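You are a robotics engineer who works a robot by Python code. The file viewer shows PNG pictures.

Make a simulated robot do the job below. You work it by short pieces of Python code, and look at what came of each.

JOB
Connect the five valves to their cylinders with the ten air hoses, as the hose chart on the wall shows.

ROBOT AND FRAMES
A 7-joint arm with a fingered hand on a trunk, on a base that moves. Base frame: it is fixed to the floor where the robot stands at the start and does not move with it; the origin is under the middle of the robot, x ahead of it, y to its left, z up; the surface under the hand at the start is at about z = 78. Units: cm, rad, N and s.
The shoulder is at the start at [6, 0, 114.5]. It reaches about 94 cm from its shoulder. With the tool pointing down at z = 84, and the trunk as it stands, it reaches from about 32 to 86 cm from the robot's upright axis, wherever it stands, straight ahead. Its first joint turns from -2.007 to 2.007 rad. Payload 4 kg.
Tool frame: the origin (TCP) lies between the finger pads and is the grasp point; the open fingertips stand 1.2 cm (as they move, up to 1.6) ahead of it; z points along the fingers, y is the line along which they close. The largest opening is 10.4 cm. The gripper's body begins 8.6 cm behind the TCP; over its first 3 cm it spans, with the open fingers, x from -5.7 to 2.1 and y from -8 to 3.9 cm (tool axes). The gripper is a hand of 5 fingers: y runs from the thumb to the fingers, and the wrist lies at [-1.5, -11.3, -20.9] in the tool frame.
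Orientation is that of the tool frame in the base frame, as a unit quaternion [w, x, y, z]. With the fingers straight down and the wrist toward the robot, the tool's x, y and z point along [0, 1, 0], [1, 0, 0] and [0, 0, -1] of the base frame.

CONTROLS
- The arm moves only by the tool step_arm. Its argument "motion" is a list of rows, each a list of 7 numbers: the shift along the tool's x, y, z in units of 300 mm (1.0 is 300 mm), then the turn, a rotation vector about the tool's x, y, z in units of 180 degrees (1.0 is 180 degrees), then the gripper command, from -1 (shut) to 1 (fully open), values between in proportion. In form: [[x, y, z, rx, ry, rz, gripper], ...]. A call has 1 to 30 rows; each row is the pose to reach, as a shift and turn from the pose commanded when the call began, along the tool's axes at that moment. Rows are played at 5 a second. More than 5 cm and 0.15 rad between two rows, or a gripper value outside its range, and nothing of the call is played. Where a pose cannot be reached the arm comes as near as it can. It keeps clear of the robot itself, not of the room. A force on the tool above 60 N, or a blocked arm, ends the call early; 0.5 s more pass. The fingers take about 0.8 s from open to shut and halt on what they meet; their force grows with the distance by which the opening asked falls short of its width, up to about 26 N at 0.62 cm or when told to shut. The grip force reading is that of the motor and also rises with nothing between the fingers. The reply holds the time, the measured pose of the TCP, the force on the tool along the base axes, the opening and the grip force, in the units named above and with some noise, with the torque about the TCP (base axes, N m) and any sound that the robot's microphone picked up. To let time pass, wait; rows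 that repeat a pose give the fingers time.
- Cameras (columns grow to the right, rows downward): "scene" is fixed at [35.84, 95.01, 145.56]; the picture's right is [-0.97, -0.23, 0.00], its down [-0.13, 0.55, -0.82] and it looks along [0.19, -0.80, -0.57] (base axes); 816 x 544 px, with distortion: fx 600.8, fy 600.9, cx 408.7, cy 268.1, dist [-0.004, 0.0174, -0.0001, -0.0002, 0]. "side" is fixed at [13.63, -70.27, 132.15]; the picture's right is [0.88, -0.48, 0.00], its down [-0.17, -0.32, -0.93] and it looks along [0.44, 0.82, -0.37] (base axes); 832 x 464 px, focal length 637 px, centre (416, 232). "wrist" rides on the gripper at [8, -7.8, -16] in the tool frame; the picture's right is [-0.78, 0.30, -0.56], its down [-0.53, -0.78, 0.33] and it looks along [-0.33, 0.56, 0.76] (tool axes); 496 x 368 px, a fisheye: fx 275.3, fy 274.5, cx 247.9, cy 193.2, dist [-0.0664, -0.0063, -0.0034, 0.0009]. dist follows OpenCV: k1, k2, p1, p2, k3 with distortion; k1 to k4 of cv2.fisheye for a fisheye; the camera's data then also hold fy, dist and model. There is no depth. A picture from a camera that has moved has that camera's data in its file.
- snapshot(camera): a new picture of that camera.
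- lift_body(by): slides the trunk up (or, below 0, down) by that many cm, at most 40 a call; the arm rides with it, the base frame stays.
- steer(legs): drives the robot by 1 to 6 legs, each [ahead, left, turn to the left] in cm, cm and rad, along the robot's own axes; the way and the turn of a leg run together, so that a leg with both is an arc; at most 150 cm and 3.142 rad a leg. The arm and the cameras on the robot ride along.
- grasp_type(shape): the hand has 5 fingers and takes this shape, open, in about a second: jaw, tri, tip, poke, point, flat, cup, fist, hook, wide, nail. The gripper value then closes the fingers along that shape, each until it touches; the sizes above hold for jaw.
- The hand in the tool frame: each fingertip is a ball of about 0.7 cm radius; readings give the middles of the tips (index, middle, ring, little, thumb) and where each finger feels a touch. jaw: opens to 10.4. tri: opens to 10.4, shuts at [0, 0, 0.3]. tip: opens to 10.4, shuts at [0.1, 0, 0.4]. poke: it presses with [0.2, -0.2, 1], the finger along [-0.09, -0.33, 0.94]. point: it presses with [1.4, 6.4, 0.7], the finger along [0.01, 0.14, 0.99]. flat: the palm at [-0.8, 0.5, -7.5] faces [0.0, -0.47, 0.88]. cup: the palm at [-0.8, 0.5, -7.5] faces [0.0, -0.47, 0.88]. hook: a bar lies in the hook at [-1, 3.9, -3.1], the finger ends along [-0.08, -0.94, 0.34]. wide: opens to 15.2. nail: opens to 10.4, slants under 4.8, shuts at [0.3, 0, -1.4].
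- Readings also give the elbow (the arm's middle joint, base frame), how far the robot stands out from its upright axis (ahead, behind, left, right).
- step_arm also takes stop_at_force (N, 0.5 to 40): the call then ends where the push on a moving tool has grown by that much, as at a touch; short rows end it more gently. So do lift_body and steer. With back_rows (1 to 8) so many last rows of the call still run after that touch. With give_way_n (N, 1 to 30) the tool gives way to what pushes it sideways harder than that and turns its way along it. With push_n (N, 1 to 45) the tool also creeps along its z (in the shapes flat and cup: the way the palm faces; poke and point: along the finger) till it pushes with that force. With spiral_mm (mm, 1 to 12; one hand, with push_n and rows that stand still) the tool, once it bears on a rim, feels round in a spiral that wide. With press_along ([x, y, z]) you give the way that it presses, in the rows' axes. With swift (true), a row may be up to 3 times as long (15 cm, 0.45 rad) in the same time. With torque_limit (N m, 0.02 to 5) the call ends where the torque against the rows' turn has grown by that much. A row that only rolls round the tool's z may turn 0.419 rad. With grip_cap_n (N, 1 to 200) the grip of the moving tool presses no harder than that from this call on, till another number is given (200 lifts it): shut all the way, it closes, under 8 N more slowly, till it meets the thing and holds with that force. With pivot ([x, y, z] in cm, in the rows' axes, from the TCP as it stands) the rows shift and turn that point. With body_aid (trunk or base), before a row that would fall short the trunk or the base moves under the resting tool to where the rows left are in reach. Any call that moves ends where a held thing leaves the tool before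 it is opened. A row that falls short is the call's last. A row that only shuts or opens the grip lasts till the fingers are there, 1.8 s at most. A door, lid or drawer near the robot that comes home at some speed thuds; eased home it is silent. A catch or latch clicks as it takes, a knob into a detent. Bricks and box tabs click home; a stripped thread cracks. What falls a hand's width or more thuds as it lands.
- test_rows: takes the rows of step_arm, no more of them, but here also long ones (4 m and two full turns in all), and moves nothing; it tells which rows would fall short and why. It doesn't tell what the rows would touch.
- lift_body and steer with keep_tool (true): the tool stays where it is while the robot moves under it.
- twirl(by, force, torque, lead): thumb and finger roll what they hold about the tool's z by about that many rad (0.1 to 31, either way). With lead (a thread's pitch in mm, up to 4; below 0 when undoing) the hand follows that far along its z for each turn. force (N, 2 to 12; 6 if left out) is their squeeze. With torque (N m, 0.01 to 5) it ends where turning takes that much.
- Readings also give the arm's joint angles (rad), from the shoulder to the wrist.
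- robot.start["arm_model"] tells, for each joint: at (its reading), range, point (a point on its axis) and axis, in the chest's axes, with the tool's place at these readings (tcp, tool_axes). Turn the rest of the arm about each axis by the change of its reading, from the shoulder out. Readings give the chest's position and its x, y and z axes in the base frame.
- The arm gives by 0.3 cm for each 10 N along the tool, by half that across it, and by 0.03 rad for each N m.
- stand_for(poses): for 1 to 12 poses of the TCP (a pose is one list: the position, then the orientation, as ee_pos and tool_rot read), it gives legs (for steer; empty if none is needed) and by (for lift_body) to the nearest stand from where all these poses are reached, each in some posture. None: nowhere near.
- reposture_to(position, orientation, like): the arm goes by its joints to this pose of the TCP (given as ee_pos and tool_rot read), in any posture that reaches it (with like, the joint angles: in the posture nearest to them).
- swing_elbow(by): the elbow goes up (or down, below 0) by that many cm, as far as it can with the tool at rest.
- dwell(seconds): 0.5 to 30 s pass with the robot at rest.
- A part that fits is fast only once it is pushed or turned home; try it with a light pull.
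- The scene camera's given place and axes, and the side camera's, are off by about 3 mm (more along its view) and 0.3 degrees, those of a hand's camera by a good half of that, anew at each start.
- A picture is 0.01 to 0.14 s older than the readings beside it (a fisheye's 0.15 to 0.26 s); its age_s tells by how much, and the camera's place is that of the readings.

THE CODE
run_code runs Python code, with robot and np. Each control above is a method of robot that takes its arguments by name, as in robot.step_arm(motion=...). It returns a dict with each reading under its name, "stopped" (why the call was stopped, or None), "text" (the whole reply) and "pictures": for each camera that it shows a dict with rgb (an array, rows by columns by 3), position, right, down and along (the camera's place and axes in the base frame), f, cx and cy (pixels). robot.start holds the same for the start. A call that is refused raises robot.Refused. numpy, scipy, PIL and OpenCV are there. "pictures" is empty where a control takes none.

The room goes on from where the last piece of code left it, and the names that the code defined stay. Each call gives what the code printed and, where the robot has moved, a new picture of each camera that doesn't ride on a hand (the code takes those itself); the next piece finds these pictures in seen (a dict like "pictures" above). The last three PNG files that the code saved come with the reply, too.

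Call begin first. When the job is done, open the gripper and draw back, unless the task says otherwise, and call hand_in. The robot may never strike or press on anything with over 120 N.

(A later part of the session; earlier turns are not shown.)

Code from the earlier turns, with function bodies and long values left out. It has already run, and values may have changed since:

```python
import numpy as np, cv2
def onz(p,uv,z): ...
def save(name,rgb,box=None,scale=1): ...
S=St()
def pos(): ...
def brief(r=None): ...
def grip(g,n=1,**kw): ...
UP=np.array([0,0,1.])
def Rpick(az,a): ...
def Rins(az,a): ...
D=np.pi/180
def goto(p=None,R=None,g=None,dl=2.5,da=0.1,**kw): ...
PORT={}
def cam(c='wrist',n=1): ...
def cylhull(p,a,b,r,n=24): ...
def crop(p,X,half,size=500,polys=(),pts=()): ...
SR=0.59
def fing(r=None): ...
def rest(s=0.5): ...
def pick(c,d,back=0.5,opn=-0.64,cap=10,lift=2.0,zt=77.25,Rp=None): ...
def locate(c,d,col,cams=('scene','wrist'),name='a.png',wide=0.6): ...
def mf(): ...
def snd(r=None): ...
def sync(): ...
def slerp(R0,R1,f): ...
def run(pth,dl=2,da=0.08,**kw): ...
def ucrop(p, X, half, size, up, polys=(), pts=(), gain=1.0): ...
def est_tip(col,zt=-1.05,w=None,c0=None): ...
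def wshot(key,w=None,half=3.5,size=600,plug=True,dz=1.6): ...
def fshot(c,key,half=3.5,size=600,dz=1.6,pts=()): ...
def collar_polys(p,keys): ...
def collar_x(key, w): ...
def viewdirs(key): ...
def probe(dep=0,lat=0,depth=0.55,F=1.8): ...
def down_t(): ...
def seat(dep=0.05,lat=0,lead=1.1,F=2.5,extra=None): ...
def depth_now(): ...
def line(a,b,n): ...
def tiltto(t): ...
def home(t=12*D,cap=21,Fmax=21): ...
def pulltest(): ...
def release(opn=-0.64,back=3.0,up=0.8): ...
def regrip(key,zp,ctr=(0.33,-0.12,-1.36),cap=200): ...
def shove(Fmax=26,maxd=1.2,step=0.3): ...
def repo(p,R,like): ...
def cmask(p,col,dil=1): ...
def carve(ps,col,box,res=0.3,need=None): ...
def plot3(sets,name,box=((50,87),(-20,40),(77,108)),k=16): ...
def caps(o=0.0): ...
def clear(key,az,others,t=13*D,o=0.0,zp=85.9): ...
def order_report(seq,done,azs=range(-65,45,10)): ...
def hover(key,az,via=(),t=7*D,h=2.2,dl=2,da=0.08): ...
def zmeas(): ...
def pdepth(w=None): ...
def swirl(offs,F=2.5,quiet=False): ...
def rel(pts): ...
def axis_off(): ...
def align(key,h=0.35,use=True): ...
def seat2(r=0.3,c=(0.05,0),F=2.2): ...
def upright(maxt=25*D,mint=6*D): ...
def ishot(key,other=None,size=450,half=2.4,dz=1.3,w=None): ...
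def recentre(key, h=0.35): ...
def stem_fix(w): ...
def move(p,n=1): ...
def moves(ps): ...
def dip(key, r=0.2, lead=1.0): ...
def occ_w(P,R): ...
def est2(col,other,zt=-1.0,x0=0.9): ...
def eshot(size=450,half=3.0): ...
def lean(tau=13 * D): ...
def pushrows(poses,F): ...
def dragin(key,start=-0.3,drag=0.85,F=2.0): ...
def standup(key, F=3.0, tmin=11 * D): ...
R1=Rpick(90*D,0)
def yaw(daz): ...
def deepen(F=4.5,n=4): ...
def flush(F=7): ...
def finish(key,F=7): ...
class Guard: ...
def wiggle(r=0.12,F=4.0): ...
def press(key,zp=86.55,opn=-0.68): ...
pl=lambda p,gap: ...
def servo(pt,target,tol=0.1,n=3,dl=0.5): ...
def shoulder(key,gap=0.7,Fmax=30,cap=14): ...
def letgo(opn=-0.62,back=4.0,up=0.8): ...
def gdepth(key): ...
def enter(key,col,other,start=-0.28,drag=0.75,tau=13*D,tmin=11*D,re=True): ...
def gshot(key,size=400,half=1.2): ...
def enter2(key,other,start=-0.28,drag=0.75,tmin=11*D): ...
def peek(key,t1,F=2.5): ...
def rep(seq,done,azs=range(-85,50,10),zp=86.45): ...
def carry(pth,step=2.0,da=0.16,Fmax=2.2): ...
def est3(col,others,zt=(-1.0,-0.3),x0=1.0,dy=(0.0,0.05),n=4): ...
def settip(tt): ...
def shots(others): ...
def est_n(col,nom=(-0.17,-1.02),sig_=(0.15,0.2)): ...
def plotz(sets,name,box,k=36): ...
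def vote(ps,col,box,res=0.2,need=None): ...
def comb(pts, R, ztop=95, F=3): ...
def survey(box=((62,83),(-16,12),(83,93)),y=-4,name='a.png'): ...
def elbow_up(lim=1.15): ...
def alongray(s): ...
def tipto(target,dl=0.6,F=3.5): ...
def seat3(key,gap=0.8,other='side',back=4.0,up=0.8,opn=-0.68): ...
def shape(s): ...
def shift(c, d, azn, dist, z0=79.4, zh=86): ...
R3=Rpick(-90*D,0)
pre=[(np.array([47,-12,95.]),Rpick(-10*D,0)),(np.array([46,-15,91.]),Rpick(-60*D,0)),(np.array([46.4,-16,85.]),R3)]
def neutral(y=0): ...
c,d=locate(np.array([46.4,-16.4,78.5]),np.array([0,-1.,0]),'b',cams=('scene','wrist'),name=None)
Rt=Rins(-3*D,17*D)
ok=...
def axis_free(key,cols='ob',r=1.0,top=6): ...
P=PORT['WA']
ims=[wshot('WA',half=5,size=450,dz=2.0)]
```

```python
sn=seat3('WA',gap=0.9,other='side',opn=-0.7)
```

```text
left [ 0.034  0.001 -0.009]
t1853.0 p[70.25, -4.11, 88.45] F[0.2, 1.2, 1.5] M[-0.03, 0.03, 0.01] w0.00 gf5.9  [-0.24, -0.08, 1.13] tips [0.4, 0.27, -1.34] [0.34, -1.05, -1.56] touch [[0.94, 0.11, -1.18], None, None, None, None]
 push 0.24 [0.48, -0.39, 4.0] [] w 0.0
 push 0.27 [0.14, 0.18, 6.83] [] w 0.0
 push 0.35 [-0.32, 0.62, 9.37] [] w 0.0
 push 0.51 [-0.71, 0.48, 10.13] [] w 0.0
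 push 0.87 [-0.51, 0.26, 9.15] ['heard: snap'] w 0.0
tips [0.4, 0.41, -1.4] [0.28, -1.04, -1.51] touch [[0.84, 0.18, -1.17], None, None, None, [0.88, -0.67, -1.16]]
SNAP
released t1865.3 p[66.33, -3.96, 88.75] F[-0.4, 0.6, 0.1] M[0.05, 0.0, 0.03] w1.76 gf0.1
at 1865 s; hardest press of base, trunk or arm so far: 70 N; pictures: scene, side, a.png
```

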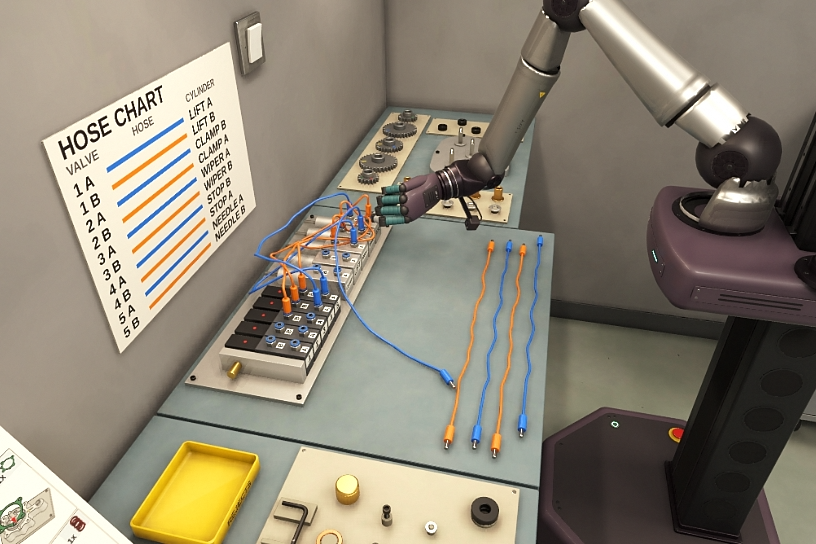

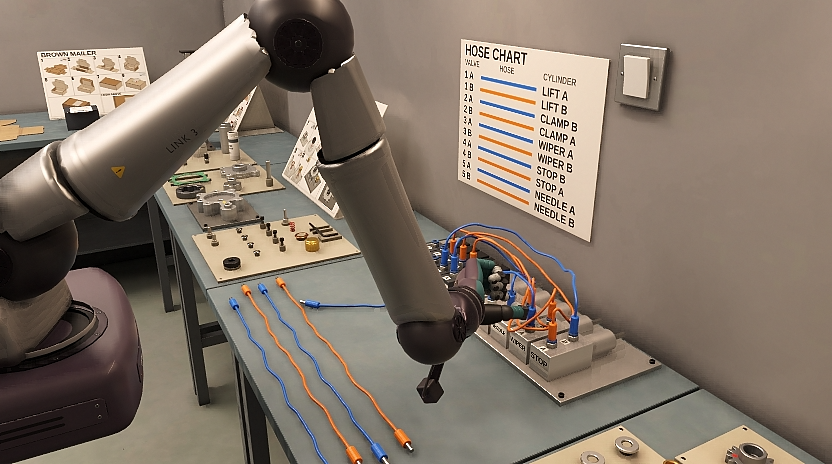

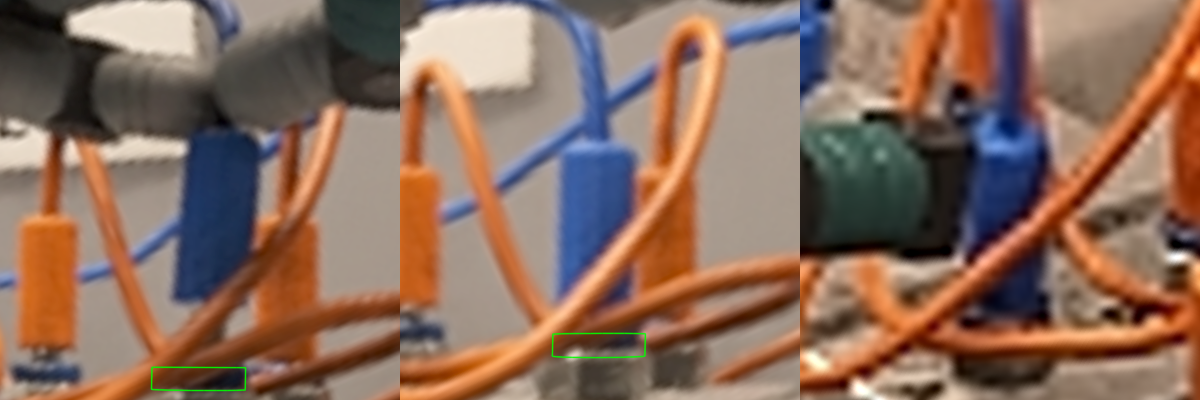

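```python
goto(S.p+[-3,0,0.5],dl=1,stop_at_force=4); run([(np.array([63,2,89.5]),Rins(-8*D,14*D))]); rest(); w=cam(n=4)
def plugview(w,key,size=400):
    P=PORT[key]; return ucrop(w,P+[0,0,1.1],2.0,size,UP,[cylhull(w,P,P+[0,0,2.5],SR)])[0]
save('b.png',np.hstack([plugview(w,k) for k in ('NA','NB','WB','WA')]))
run([(np.array([56,2,100.]),S.R)]); neutral(15)
run([(np.array([46,26,90.]),R1)]); rest()
sd=cam('side',2); X=onz(sd,(312,304),78.5); print(X)
c,d=locate(np.array(X),np.array([-0.5,0.85,0]),'b',cams=('scene','wrist'),wide=1.2)
```

```text
reposture t1877.2 p[52.98, 15.08, 107.01] F[0.3, 0.4, 0.2] M[-0.02, 0.0, -0.03] w1.76 gf0.0  [-0.628, 0.183, -0.302, 1.827, -0.295, 0.543, 0.552] [11.05, 3.42, 142.44]
[45.339 27.45  78.5  ]
plug [45.425 27.686 78.545] [-0.648  0.762  0.008] az 130 q 0.15
at 1880 s; hardest press of base, trunk or arm so far: 70 N; pictures: scene, side, b.png, a.png
```

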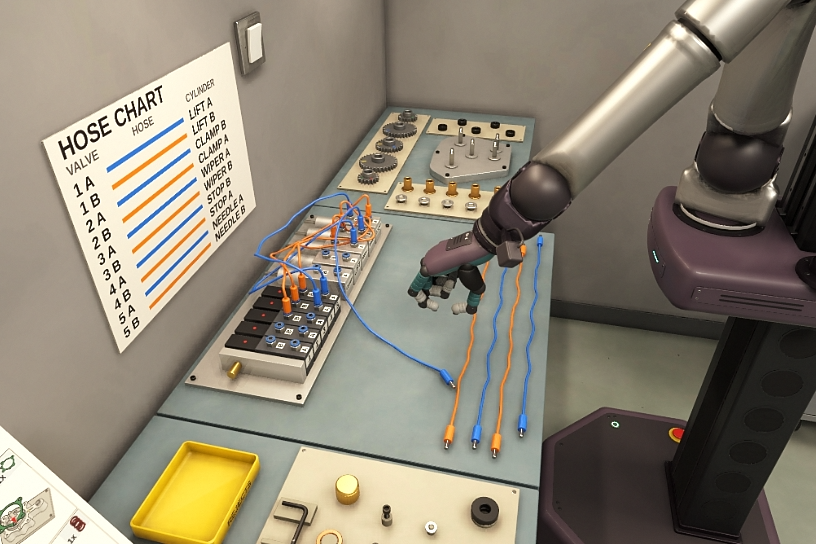

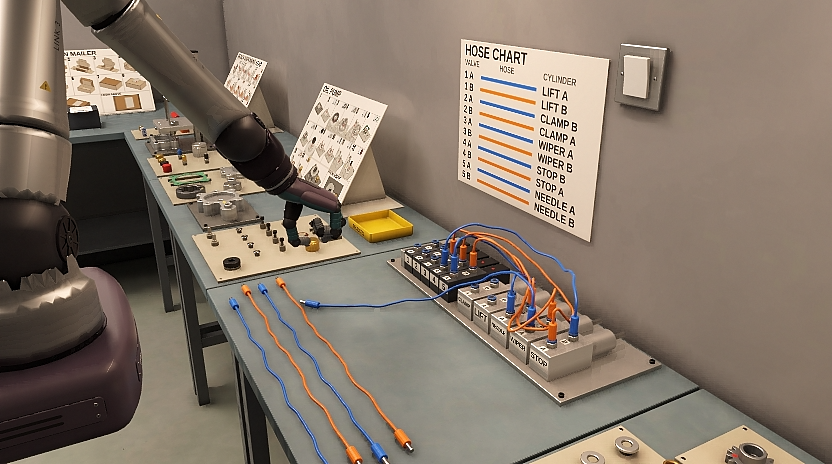

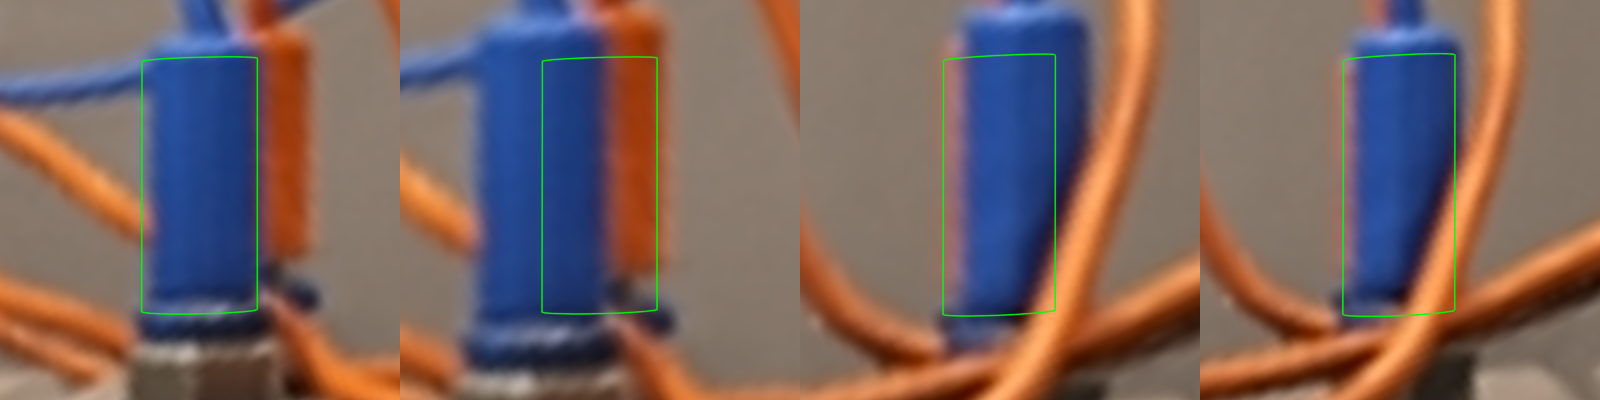

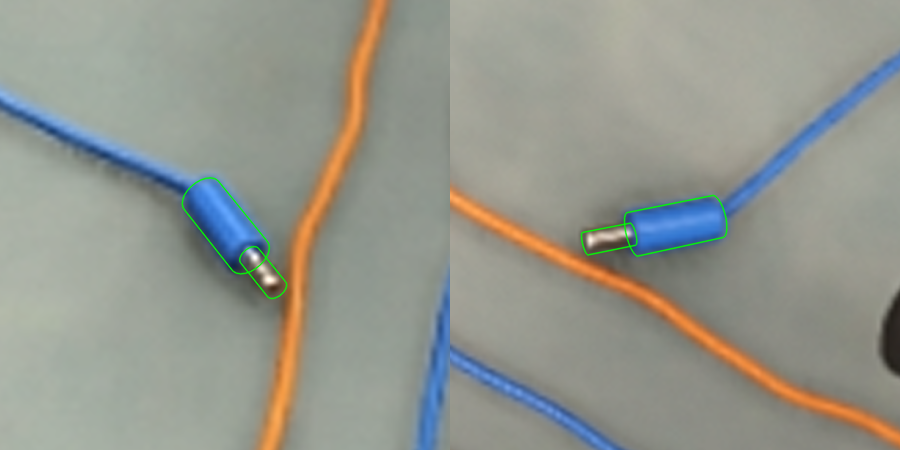

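```python
shift(c-0.45*d,d,40*D,3.5)
c=c+3.5*np.array([np.cos(40*D),np.sin(40*D),0]); shape('nail'); run([(np.r_[c[:2],86],Rpick(120*D,0))]); elbow_up()
c,d=locate(c,d,'b',cams=('side','wrist'),wide=1.5)
```

```text
t1893.0 p[44.49, 26.25, 79.42] F[-0.4, 0.5, 0.1] M[0.01, 0.0, 0.04] w0.00 gf4.6 
t1895.9 p[47.4, 28.62, 79.39] F[-0.6, -0.1, 0.7] M[0.01, 0.0, 0.02] w0.00 gf5.4 
elbow [20.45, 15.66, 135.88] [-0.834, 0.656, -0.279, 1.923, -0.88, -0.108, 1.049]
plug [48.001 30.22  78.477] [-0.784  0.621  0.01 ] az 142 q 0.10
at 1906 s; hardest press of base, trunk or arm so far: 70 N; pictures: scene, side, a.png
```

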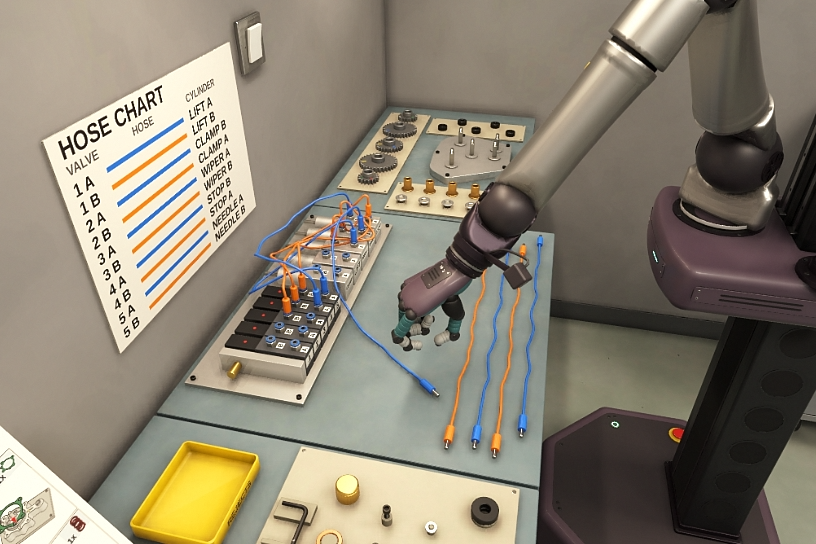

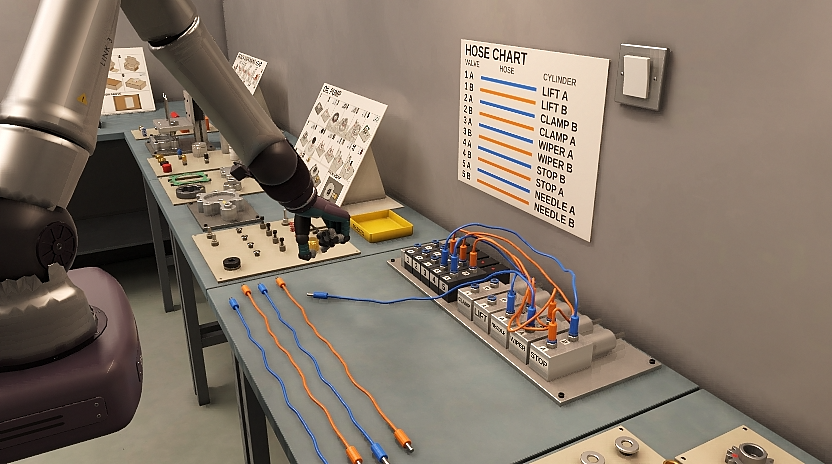

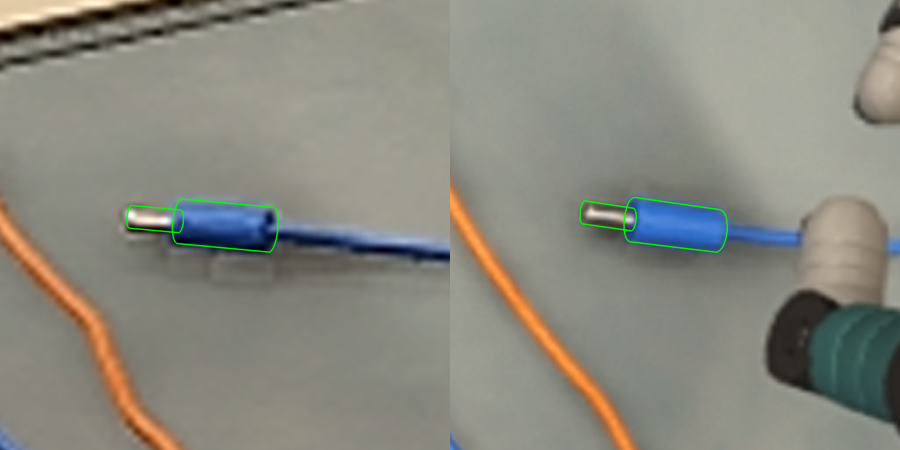

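```python
ok=pick(c,d,back=0.62,opn=-0.66); print(ok,S.r['joint angles'])
if ok and S.r['gripper_force']>8:
    ok=run([(np.array([52,26,88.]),Rpick(120*D,0)),(np.array([57,22,99.]),Rins(80*D,60*D)),(np.array([64,22,107.]),Rins(45*D,25*D))]) and carry([([72,24,107],Rins(0*D,17*D)),([79,26,102],Rins(-30*D,17*D))])
    b=crop(cam('scene',2),[74,10,92],22,500)
    if ok:
        Ra=Rins(-44*D,17*D)
        ok=hover('3A',-44*D,via=[(np.array([78,27,98.]),Ra),(np.array([71,25.5,96.]),Ra)],t=16*D,h=2.0,dl=1.5); elbow_up(1.35)
        est_n('b'); lean(13*D); est_n('b'); save('a.png',shots(['side'])); save('b.png',np.hstack([b,wshot('3A',S.w,half=7,size=500,dz=2)]))
```

```text
!! follow ended: ep 0.51 er 0.005 t1912.5 p[48.61, 29.67, 77.38] F[-0.8, 0.5, 1.7] M[0.0, 0.0, 0.0] w1.77 gf0.2 STOP stopped in row 8: the force on the tool changed by as much as was asked; the commanded pose now lies on the row's line, as far along as the tool got
down t1912.5 p[48.61, 29.67, 77.38] F[-0.8, 0.5, 1.7] M[0.0, 0.0, 0.0] w1.77 gf0.2 STOP stopped in row 8: the force on the tool changed by as much as was asked; the commanded pose now lies on the row's line, as far along as the tool got tips [0.31, 1.66, -1.37] [0.26, -1.65, -1.45] touch [[0.62, 1.32, -0.69], None, None, None, None]
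shut t1914.2 p[48.62, 29.64, 77.37] F[0.0, -0.4, 0.4] M[-0.03, -0.02, 0.01] w0.83 gf5.1  tips [0.42, 0.99, -1.36] [0.16, -1.31, -1.52] touch [[0.31, 0.44, -1.38], None, None, None, [0.25, -0.7, -1.34]]
up t1916.3 p[48.75, 29.52, 79.34] F[-0.7, -0.5, -0.5] M[0.01, 0.03, 0.02] w0.63 gf9.6  tips [0.55, 0.89, -1.35] [0.35, -1.23, -1.52] touch [[0.38, 0.49, -1.28], None, None, None, [0.28, -0.63, -1.27]]
True [-0.686, 0.855, -0.246, 1.841, -1.138, -0.419, 0.911]
carried t1937.2 p[79.1, 25.97, 102.09] F[0.4, -0.1, 0.6] M[0.01, -0.01, 0.0] w0.63 gf9.6  [-0.16, 0.02, -0.44] tips [0.32, 0.88, -1.45] [0.38, -1.17, -1.5] touch [[0.27, 0.36, -1.18], None, None, None, [0.31, -0.7, -1.3]] [-0.801, 0.993, -0.572, 1.265, 0.618, -0.3, -1.447]
hover t1943.2 p[70.45, 23.28, 89.16] F[-0.4, 0.3, -0.7] M[0.01, 0.02, 0.03] w0.61 gf10.3  tips [0.32, 0.88, -1.45] [0.32, -1.15, -1.49] touch [[0.31, 0.39, -1.25], None, None, None, [0.26, -0.63, -1.29]] [-1.213, 1.407, -1.019, 1.457, 1.216, -0.304, -1.307]
elbow [28.08, 21.95, 124.7] [-0.78, 1.094, -0.276, 1.457, 1.005, -0.78, -1.749]
tip_t [ 3.576 -0.369 -1.017] d_t [ 0.998 -0.027  0.053] q 0.23
stem fix 0.17 (score 139) tip_t [ 3.564 -0.559 -0.924]
est_n tip [ 3.514 -0.476 -0.754] miss 0.41
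t 19.6 lean [-0.161  0.153 -0.975] camera low at home 80.7
tip_t [ 3.673 -0.258 -1.02 ] d_t [0.999 0.003 0.036] q 0.21
stem fix -0.04 (score 117) tip_t [ 3.674 -0.214 -1.043]
est_n tip [ 3.661 -0.192 -1.   ] miss 0.03
at 1947 s; hardest press of base, trunk or arm so far: 70 N; pictures: scene, side, a.png, b.png
```

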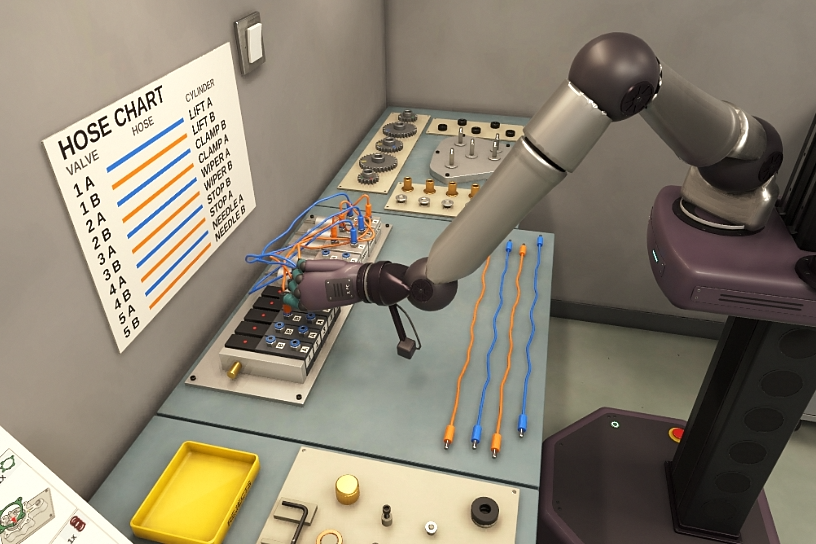

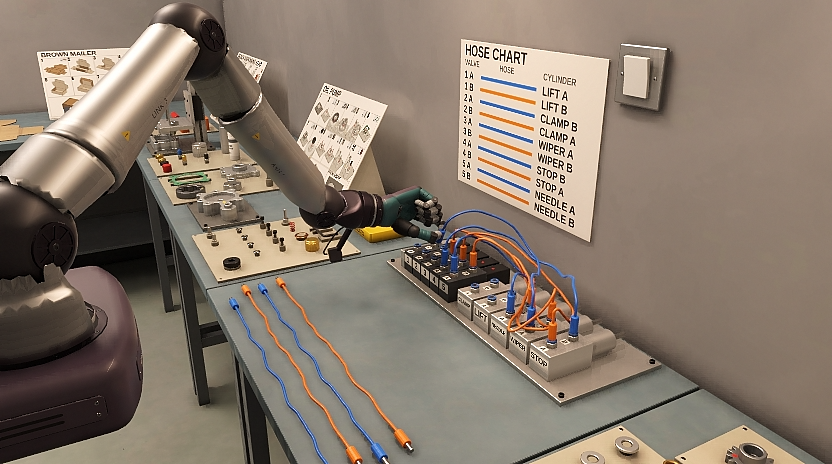

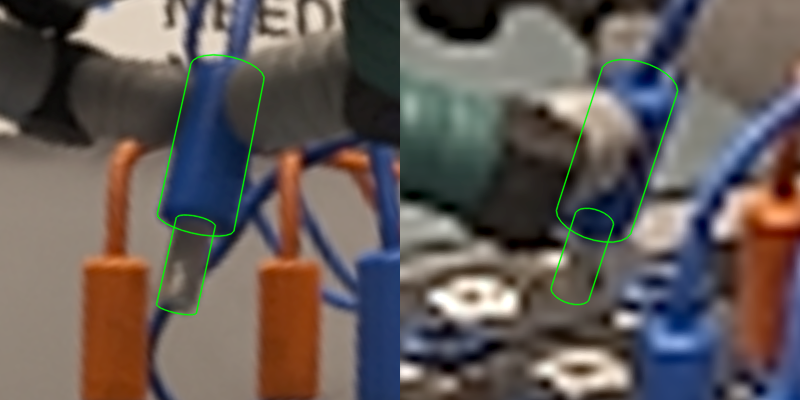

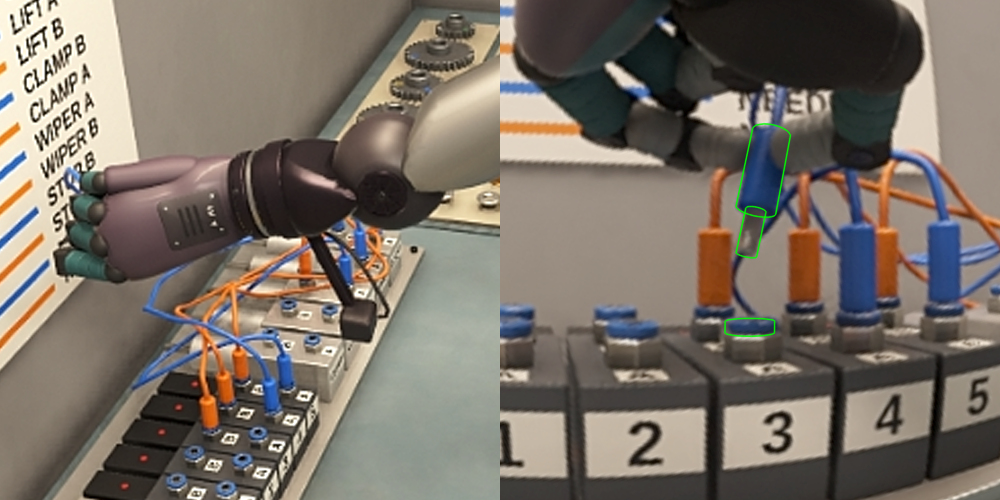

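```python
lean(13*D); dp=enter2('3A','side',start=-0.28,drag=0.65)
```

```text
t 15.3 lean [-0.163  0.159 -0.974] camera low at home 80.2
dragged: depth 0.28 [-0.7, -0.07, 1.27]
stood up by [-0.798  0.678] depth 0.43 [0.81, -0.71, 2.7]
off axis [ 0.075 -0.07 ]
wiggled [-0.44, -1.19, 2.66] z 86.92
depth 0.54 tips [0.38, 0.83, -1.37] [0.45, -1.17, -1.45] touch [[0.32, 0.44, -1.16], None, None, None, [0.51, -0.71, -1.25]] [-0.812, 1.185, -0.286, 1.431, 1.009, -0.881, -1.733]
at 1964 s; hardest press of base, trunk or arm so far: 70 N; pictures: scene, side, a.png
```

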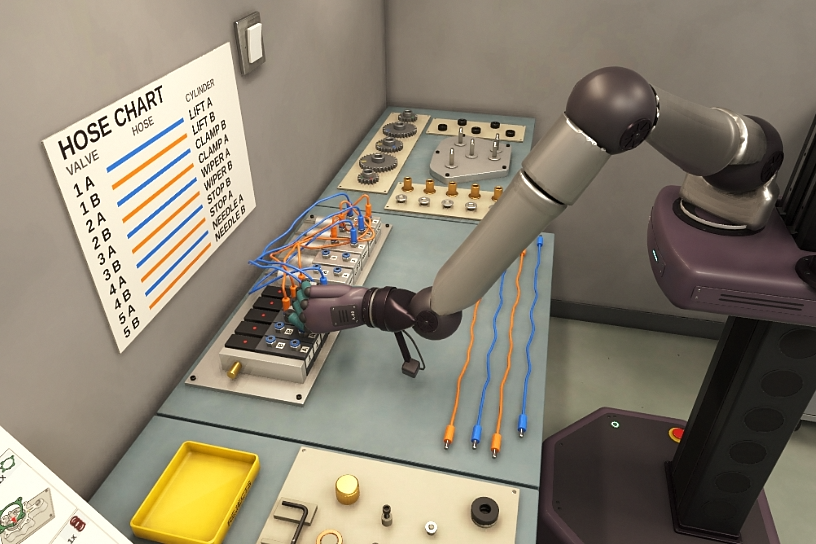

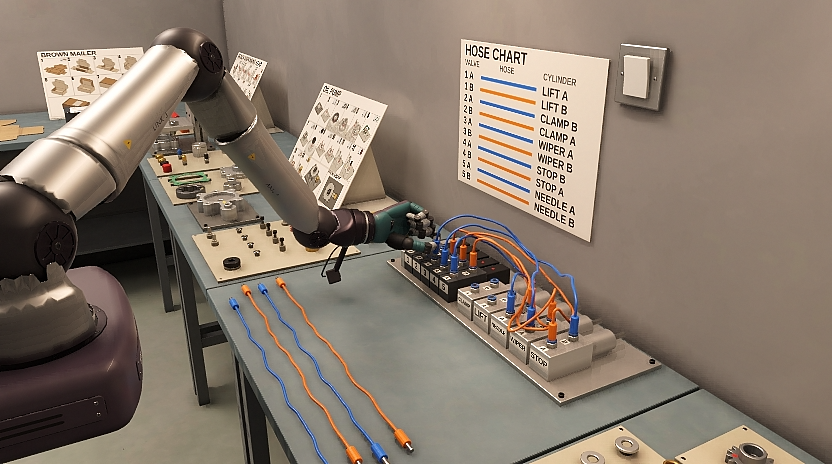

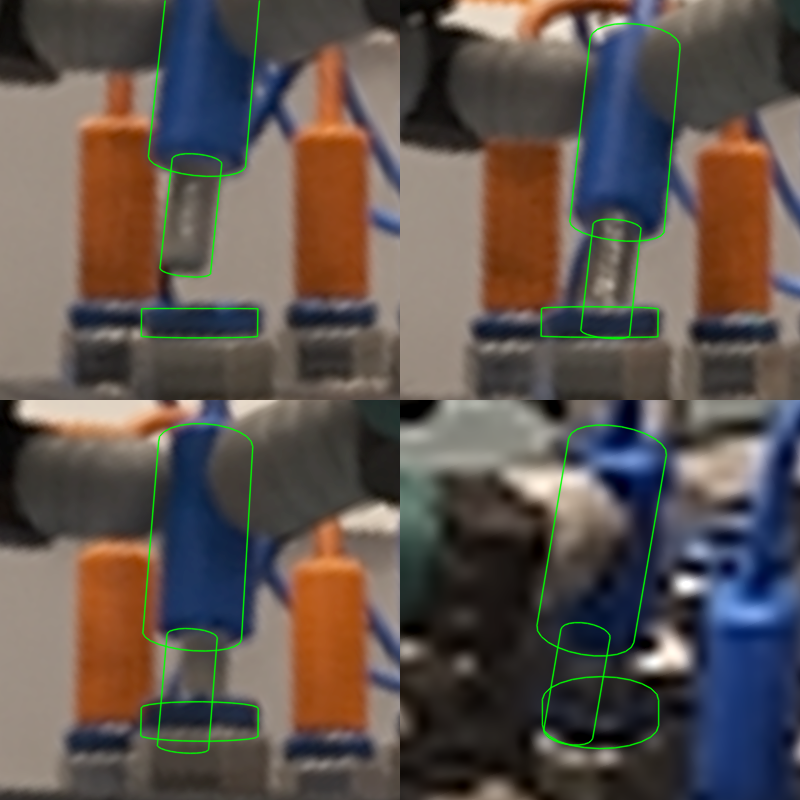

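```python
sn=seat3('3A',gap=0.78,other='side')
def survey(y=5,name='b.png',box=None):
    box=box or ((62,83),(y-13,y+13),(83,93))
    run([(np.array([60,y+6,99.]),Rins(-25*D,22*D)),(np.array([60,y+4,94.]),Rins(-20*D,18*D))]); rest(); w1=cam(n=2)
    run([(np.array([62,y+2,105.]),Rins(-15*D,40*D))]); rest(); w2=cam(n=2); sc=cam('scene',3); sd=cam('side',3)
    S.views=[sc,sd,w1,w2]; im=plotz([vote(S.views,'o',box),vote(S.views,'b',box)],None,box,k=28); h=im.shape[0]
    save(name,np.hstack([im,ucrop(w2,[72,y,85],11,h,UP)[0]])); return w1
if sn:
    goto(S.p-3*S.z+[0,0,4]); w1=survey(5); save('c.png',np.hstack([plugview(w1,k) for k in ('NA','NB','WB','WA')])); print(S.r['joint angles'])
```

```text
left [-0.028  0.169 -0.031]
t1973.9 p[70.06, 23.33, 88.27] F[0.4, -0.6, 1.2] M[0.02, 0.01, 0.01] w0.01 gf13.8  [-0.03, -0.04, 2.18] tips [0.36, 0.4, -1.44] [0.28, -0.88, -1.49] touch [[1.02, 0.19, -1.3], None, None, None, [0.87, -0.74, -1.35]]
 push 0.07 [-0.58, -0.42, 3.87] [] w 0.01
 push 0.25 [-0.17, 0.09, 8.45] [] w 0.01
 push 0.17 [-0.78, 0.22, 11.09] [] w 0.01
 push 0.21 [-0.54, -0.35, 14.13] [] w 0.01
 push 0.44 [-1.09, -0.12, 17.02] [] w 0.01
 push 0.58 [-1.8, 0.05, 20.33] [] w 0.01
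 push 0.92 [-1.96, 0.61, 17.74] ['heard: snap'] w 0.01
tips [0.41, 0.42, -1.31] [0.28, -0.88, -1.49] touch [[0.81, 0.32, -1.27], None, None, None, [0.8, -0.63, -1.09]]
SNAP
released t1988.0 p[67.14, 26.11, 88.36] F[0.5, 1.4, 0.1] M[-0.04, 0.02, 0.01] w1.89 gf0.1 
[-0.058, 0.316, -0.08, 1.929, -1.412, -0.475, 0.019]
at 1995 s; hardest press of base, trunk or arm so far: 70 N; pictures: scene, side, a.png, b.png, c.png
```

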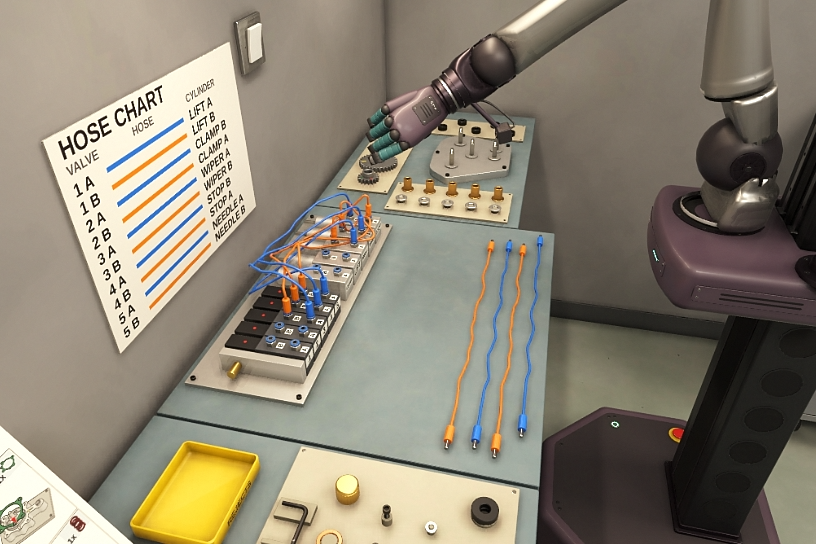

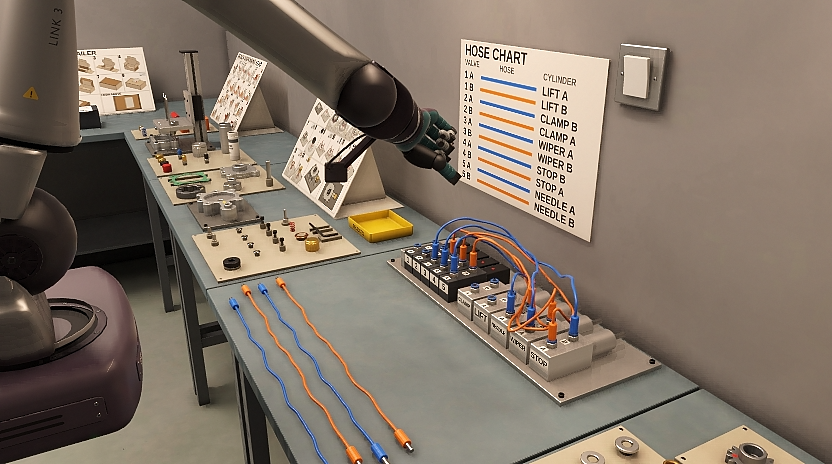

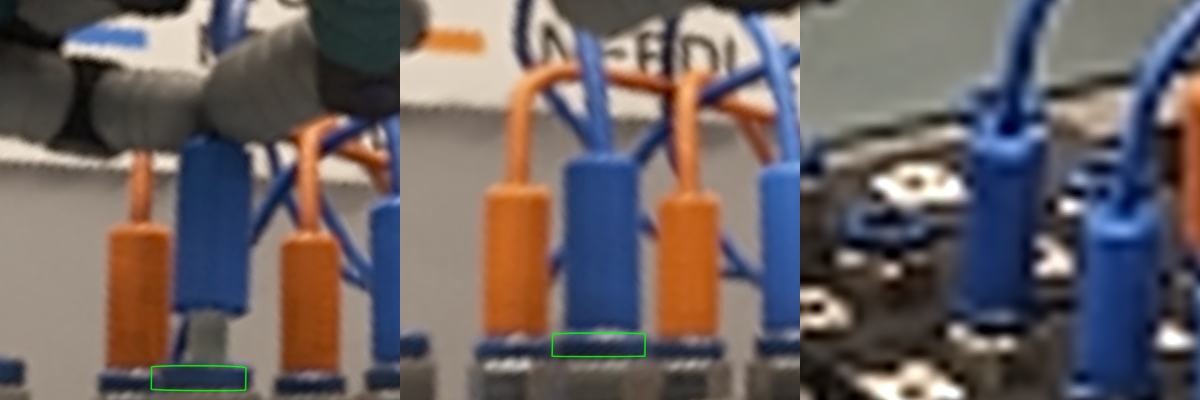

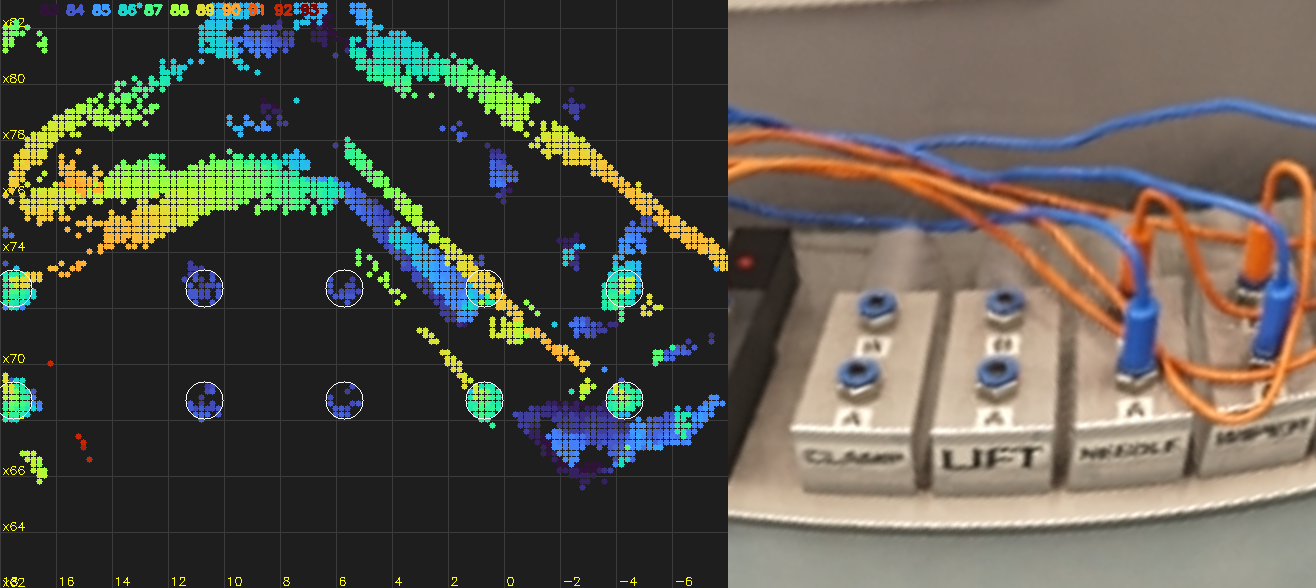

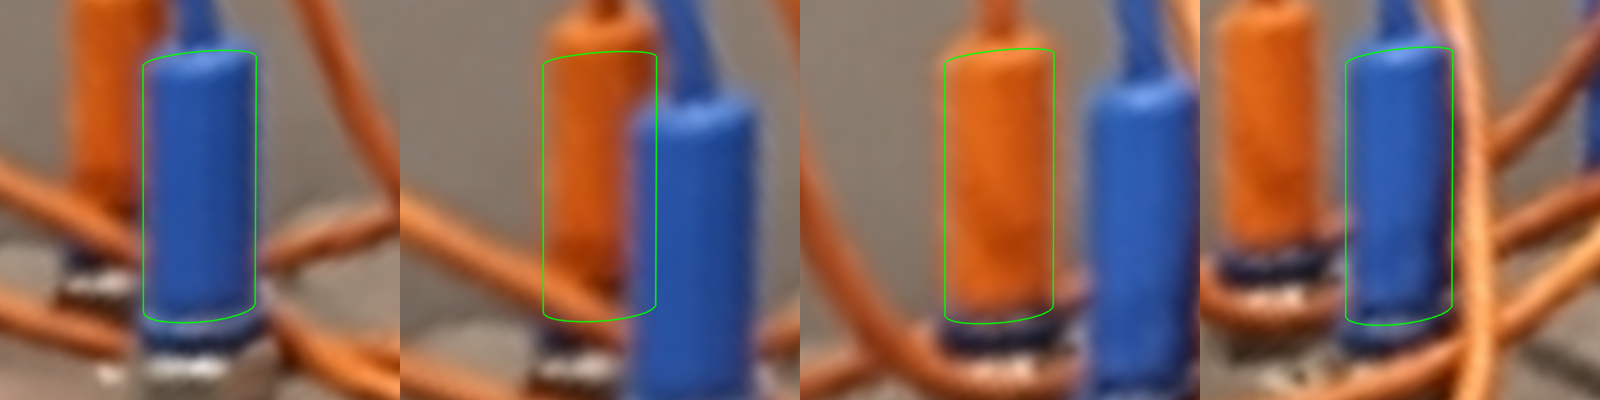

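```python
neutral(3); shape('tip'); grip(-0.68,3); print(S.r['fingertips'])
Rv=Rpick(45*D,0); PT=np.array([0.07,-0.08,0.33]); P=PORT['NB']
ok=run([(np.array([64,2,102.]),Rpick(60*D,0)),(P+[0,0,10]-Rv@PT,Rv)]); elbow_up(); sync(); servo(PT,P+[0,0,7.5])
def v3(X,half=4,size=450): return np.hstack([ucrop(cam(c,2),X,half,size,UP,pts=[X])[0] for c in ('wrist','scene','side')])
a=v3(P+[0,0,3.7]); goto(S.p+[0,0,-3.7],dl=0.4,stop_at_force=3); rest(); print(servo(PT,P+[0,0,3.75]),brief(),mf()); save('a.png',np.vstack([a,v3(P+[0,0,3.7])]))
```

```text
reposture t1999.6 p[52.91, 3.0, 106.95] F[0.6, -0.1, -0.1] M[-0.04, 0.0, -0.05] w1.89 gf0.0  [-0.037, 0.113, 0.003, 1.902, -0.049, 0.48, 0.07] [9.78, -0.06, 142.89]
[[0.2, 1.61, 0.39], [-0.87, -0.41, -4.78], [-2.54, -0.69, -5.52], [-3.57, -0.77, -6.19], [-0.09, -1.58, 0.29]]
elbow [31.61, 9.15, 130.25] [-0.339, 0.89, -0.386, 1.169, -0.309, 0.738, 1.129]
[ 0.028  0.029 -0.025] t2017.4 p[72.63, 0.57, 88.23] F[0.7, -0.2, 1.3] M[0.01, 0.0, 0.02] w1.81 gf0.0  [0.06, -0.41, 0.07]
at 2017 s; hardest press of base, trunk or arm so far: 70 N; pictures: scene, side, a.png
```

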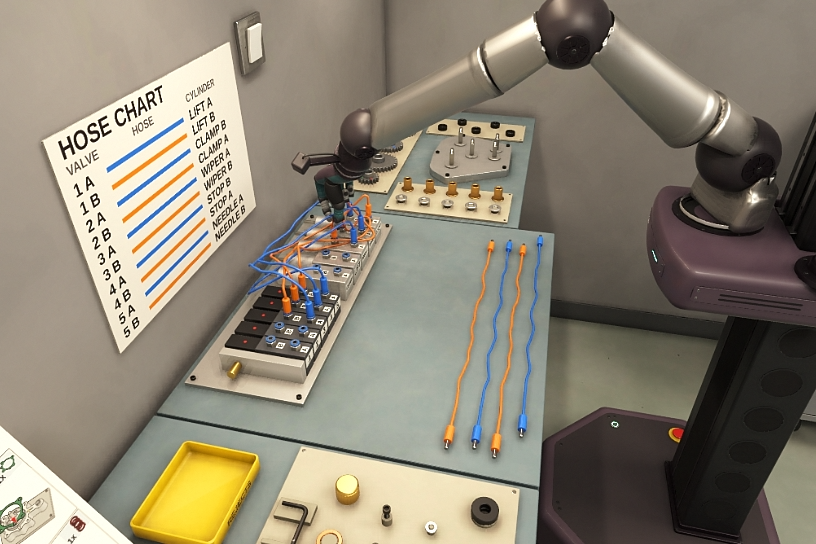

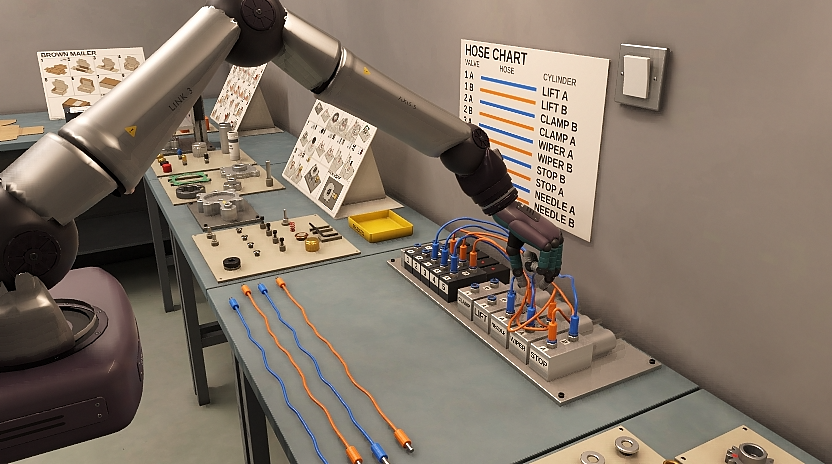

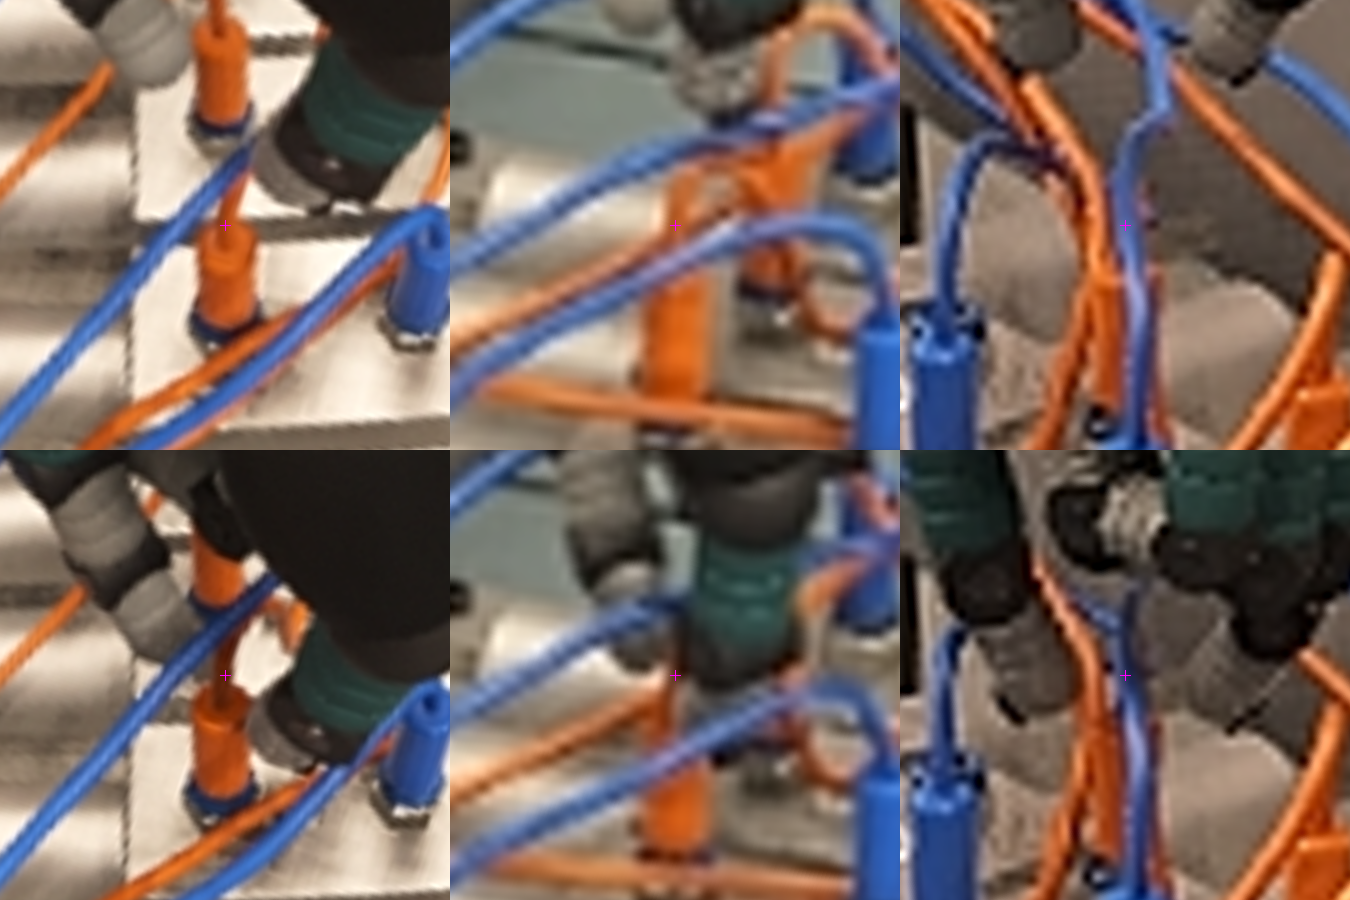

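```python
def toppress(Fmax=22,maxd=1.2,cap=14):
    grip(-1,3,grip_cap_n=cap); rest(); print(brief(),mf(),fing()); z0=pos()[2]; sn=False
    for i in range(14):
        s=move(S.p+[0,0,-0.2]); rest(); s+=snd(); print(' push %.2f'%(z0-pos()[2]),mf(),s,'w',S.r['width'])
        if any('snap' in x for x in s): sn=True
        if mf()[2]>Fmax or (sn and mf()[2]>13) or S.r['width']>0.45 or z0-pos()[2]>maxd or np.hypot(*mf()[:2])>8: break
    print(fing()); return sn
sn=toppress(); a=v3(P+[0,0,2])
move(S.p+[0,0,max(mf()[2],0)*0.05+0.2],2); grip(-0.66,3); rest(); sync(); goto(S.p+[0,0,6],dl=0.7,stop_at_force=3); rest(); print(brief())
save('a.png',np.vstack([a,v3(P+[0,0,2])]))
```

```text
t2019.7 p[72.58, 0.47, 88.43] F[-0.8, 0.0, 4.6] M[0.02, 0.02, -0.01] w0.01 gf13.9  [-0.18, 0.44, 4.34] tips [0.12, 0.65, 0.5] [0.09, -0.77, 0.51] touch None
 push 0.05 [-0.54, 0.79, 6.59] [] w 0.01
 push 0.19 [-0.65, 1.11, 8.79] [] w 0.01
 push 0.31 [-0.86, 0.98, 11.32] [] w 0.01
 push 0.37 [-1.53, 1.35, 13.05] [] w 0.01
 push 0.39 [-1.49, 0.19, 14.04] [] w 0.01
 push 0.42 [-2.43, 0.81, 15.12] [] w 0.01
 push 0.49 [-2.83, 0.68, 17.19] [] w 0.01
 push 0.54 [-3.71, 1.01, 21.74] [] w 0.01
 push 0.68 [-3.01, 0.92, 23.8] [] w 0.01
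tips [0.14, 0.73, 0.49] [0.05, -0.51, 0.48] touch [[0.21, 0.41, 1.12], None, None, None, [0.15, -0.49, 1.03]]
t2036.2 p[72.64, 0.58, 93.75] F[-1.1, -0.2, 0.1] M[0.0, 0.02, 0.01] w1.89 gf0.1
at 2036 s; hardest press of base, trunk or arm so far: 70 N; pictures: scene, side, a.png
```

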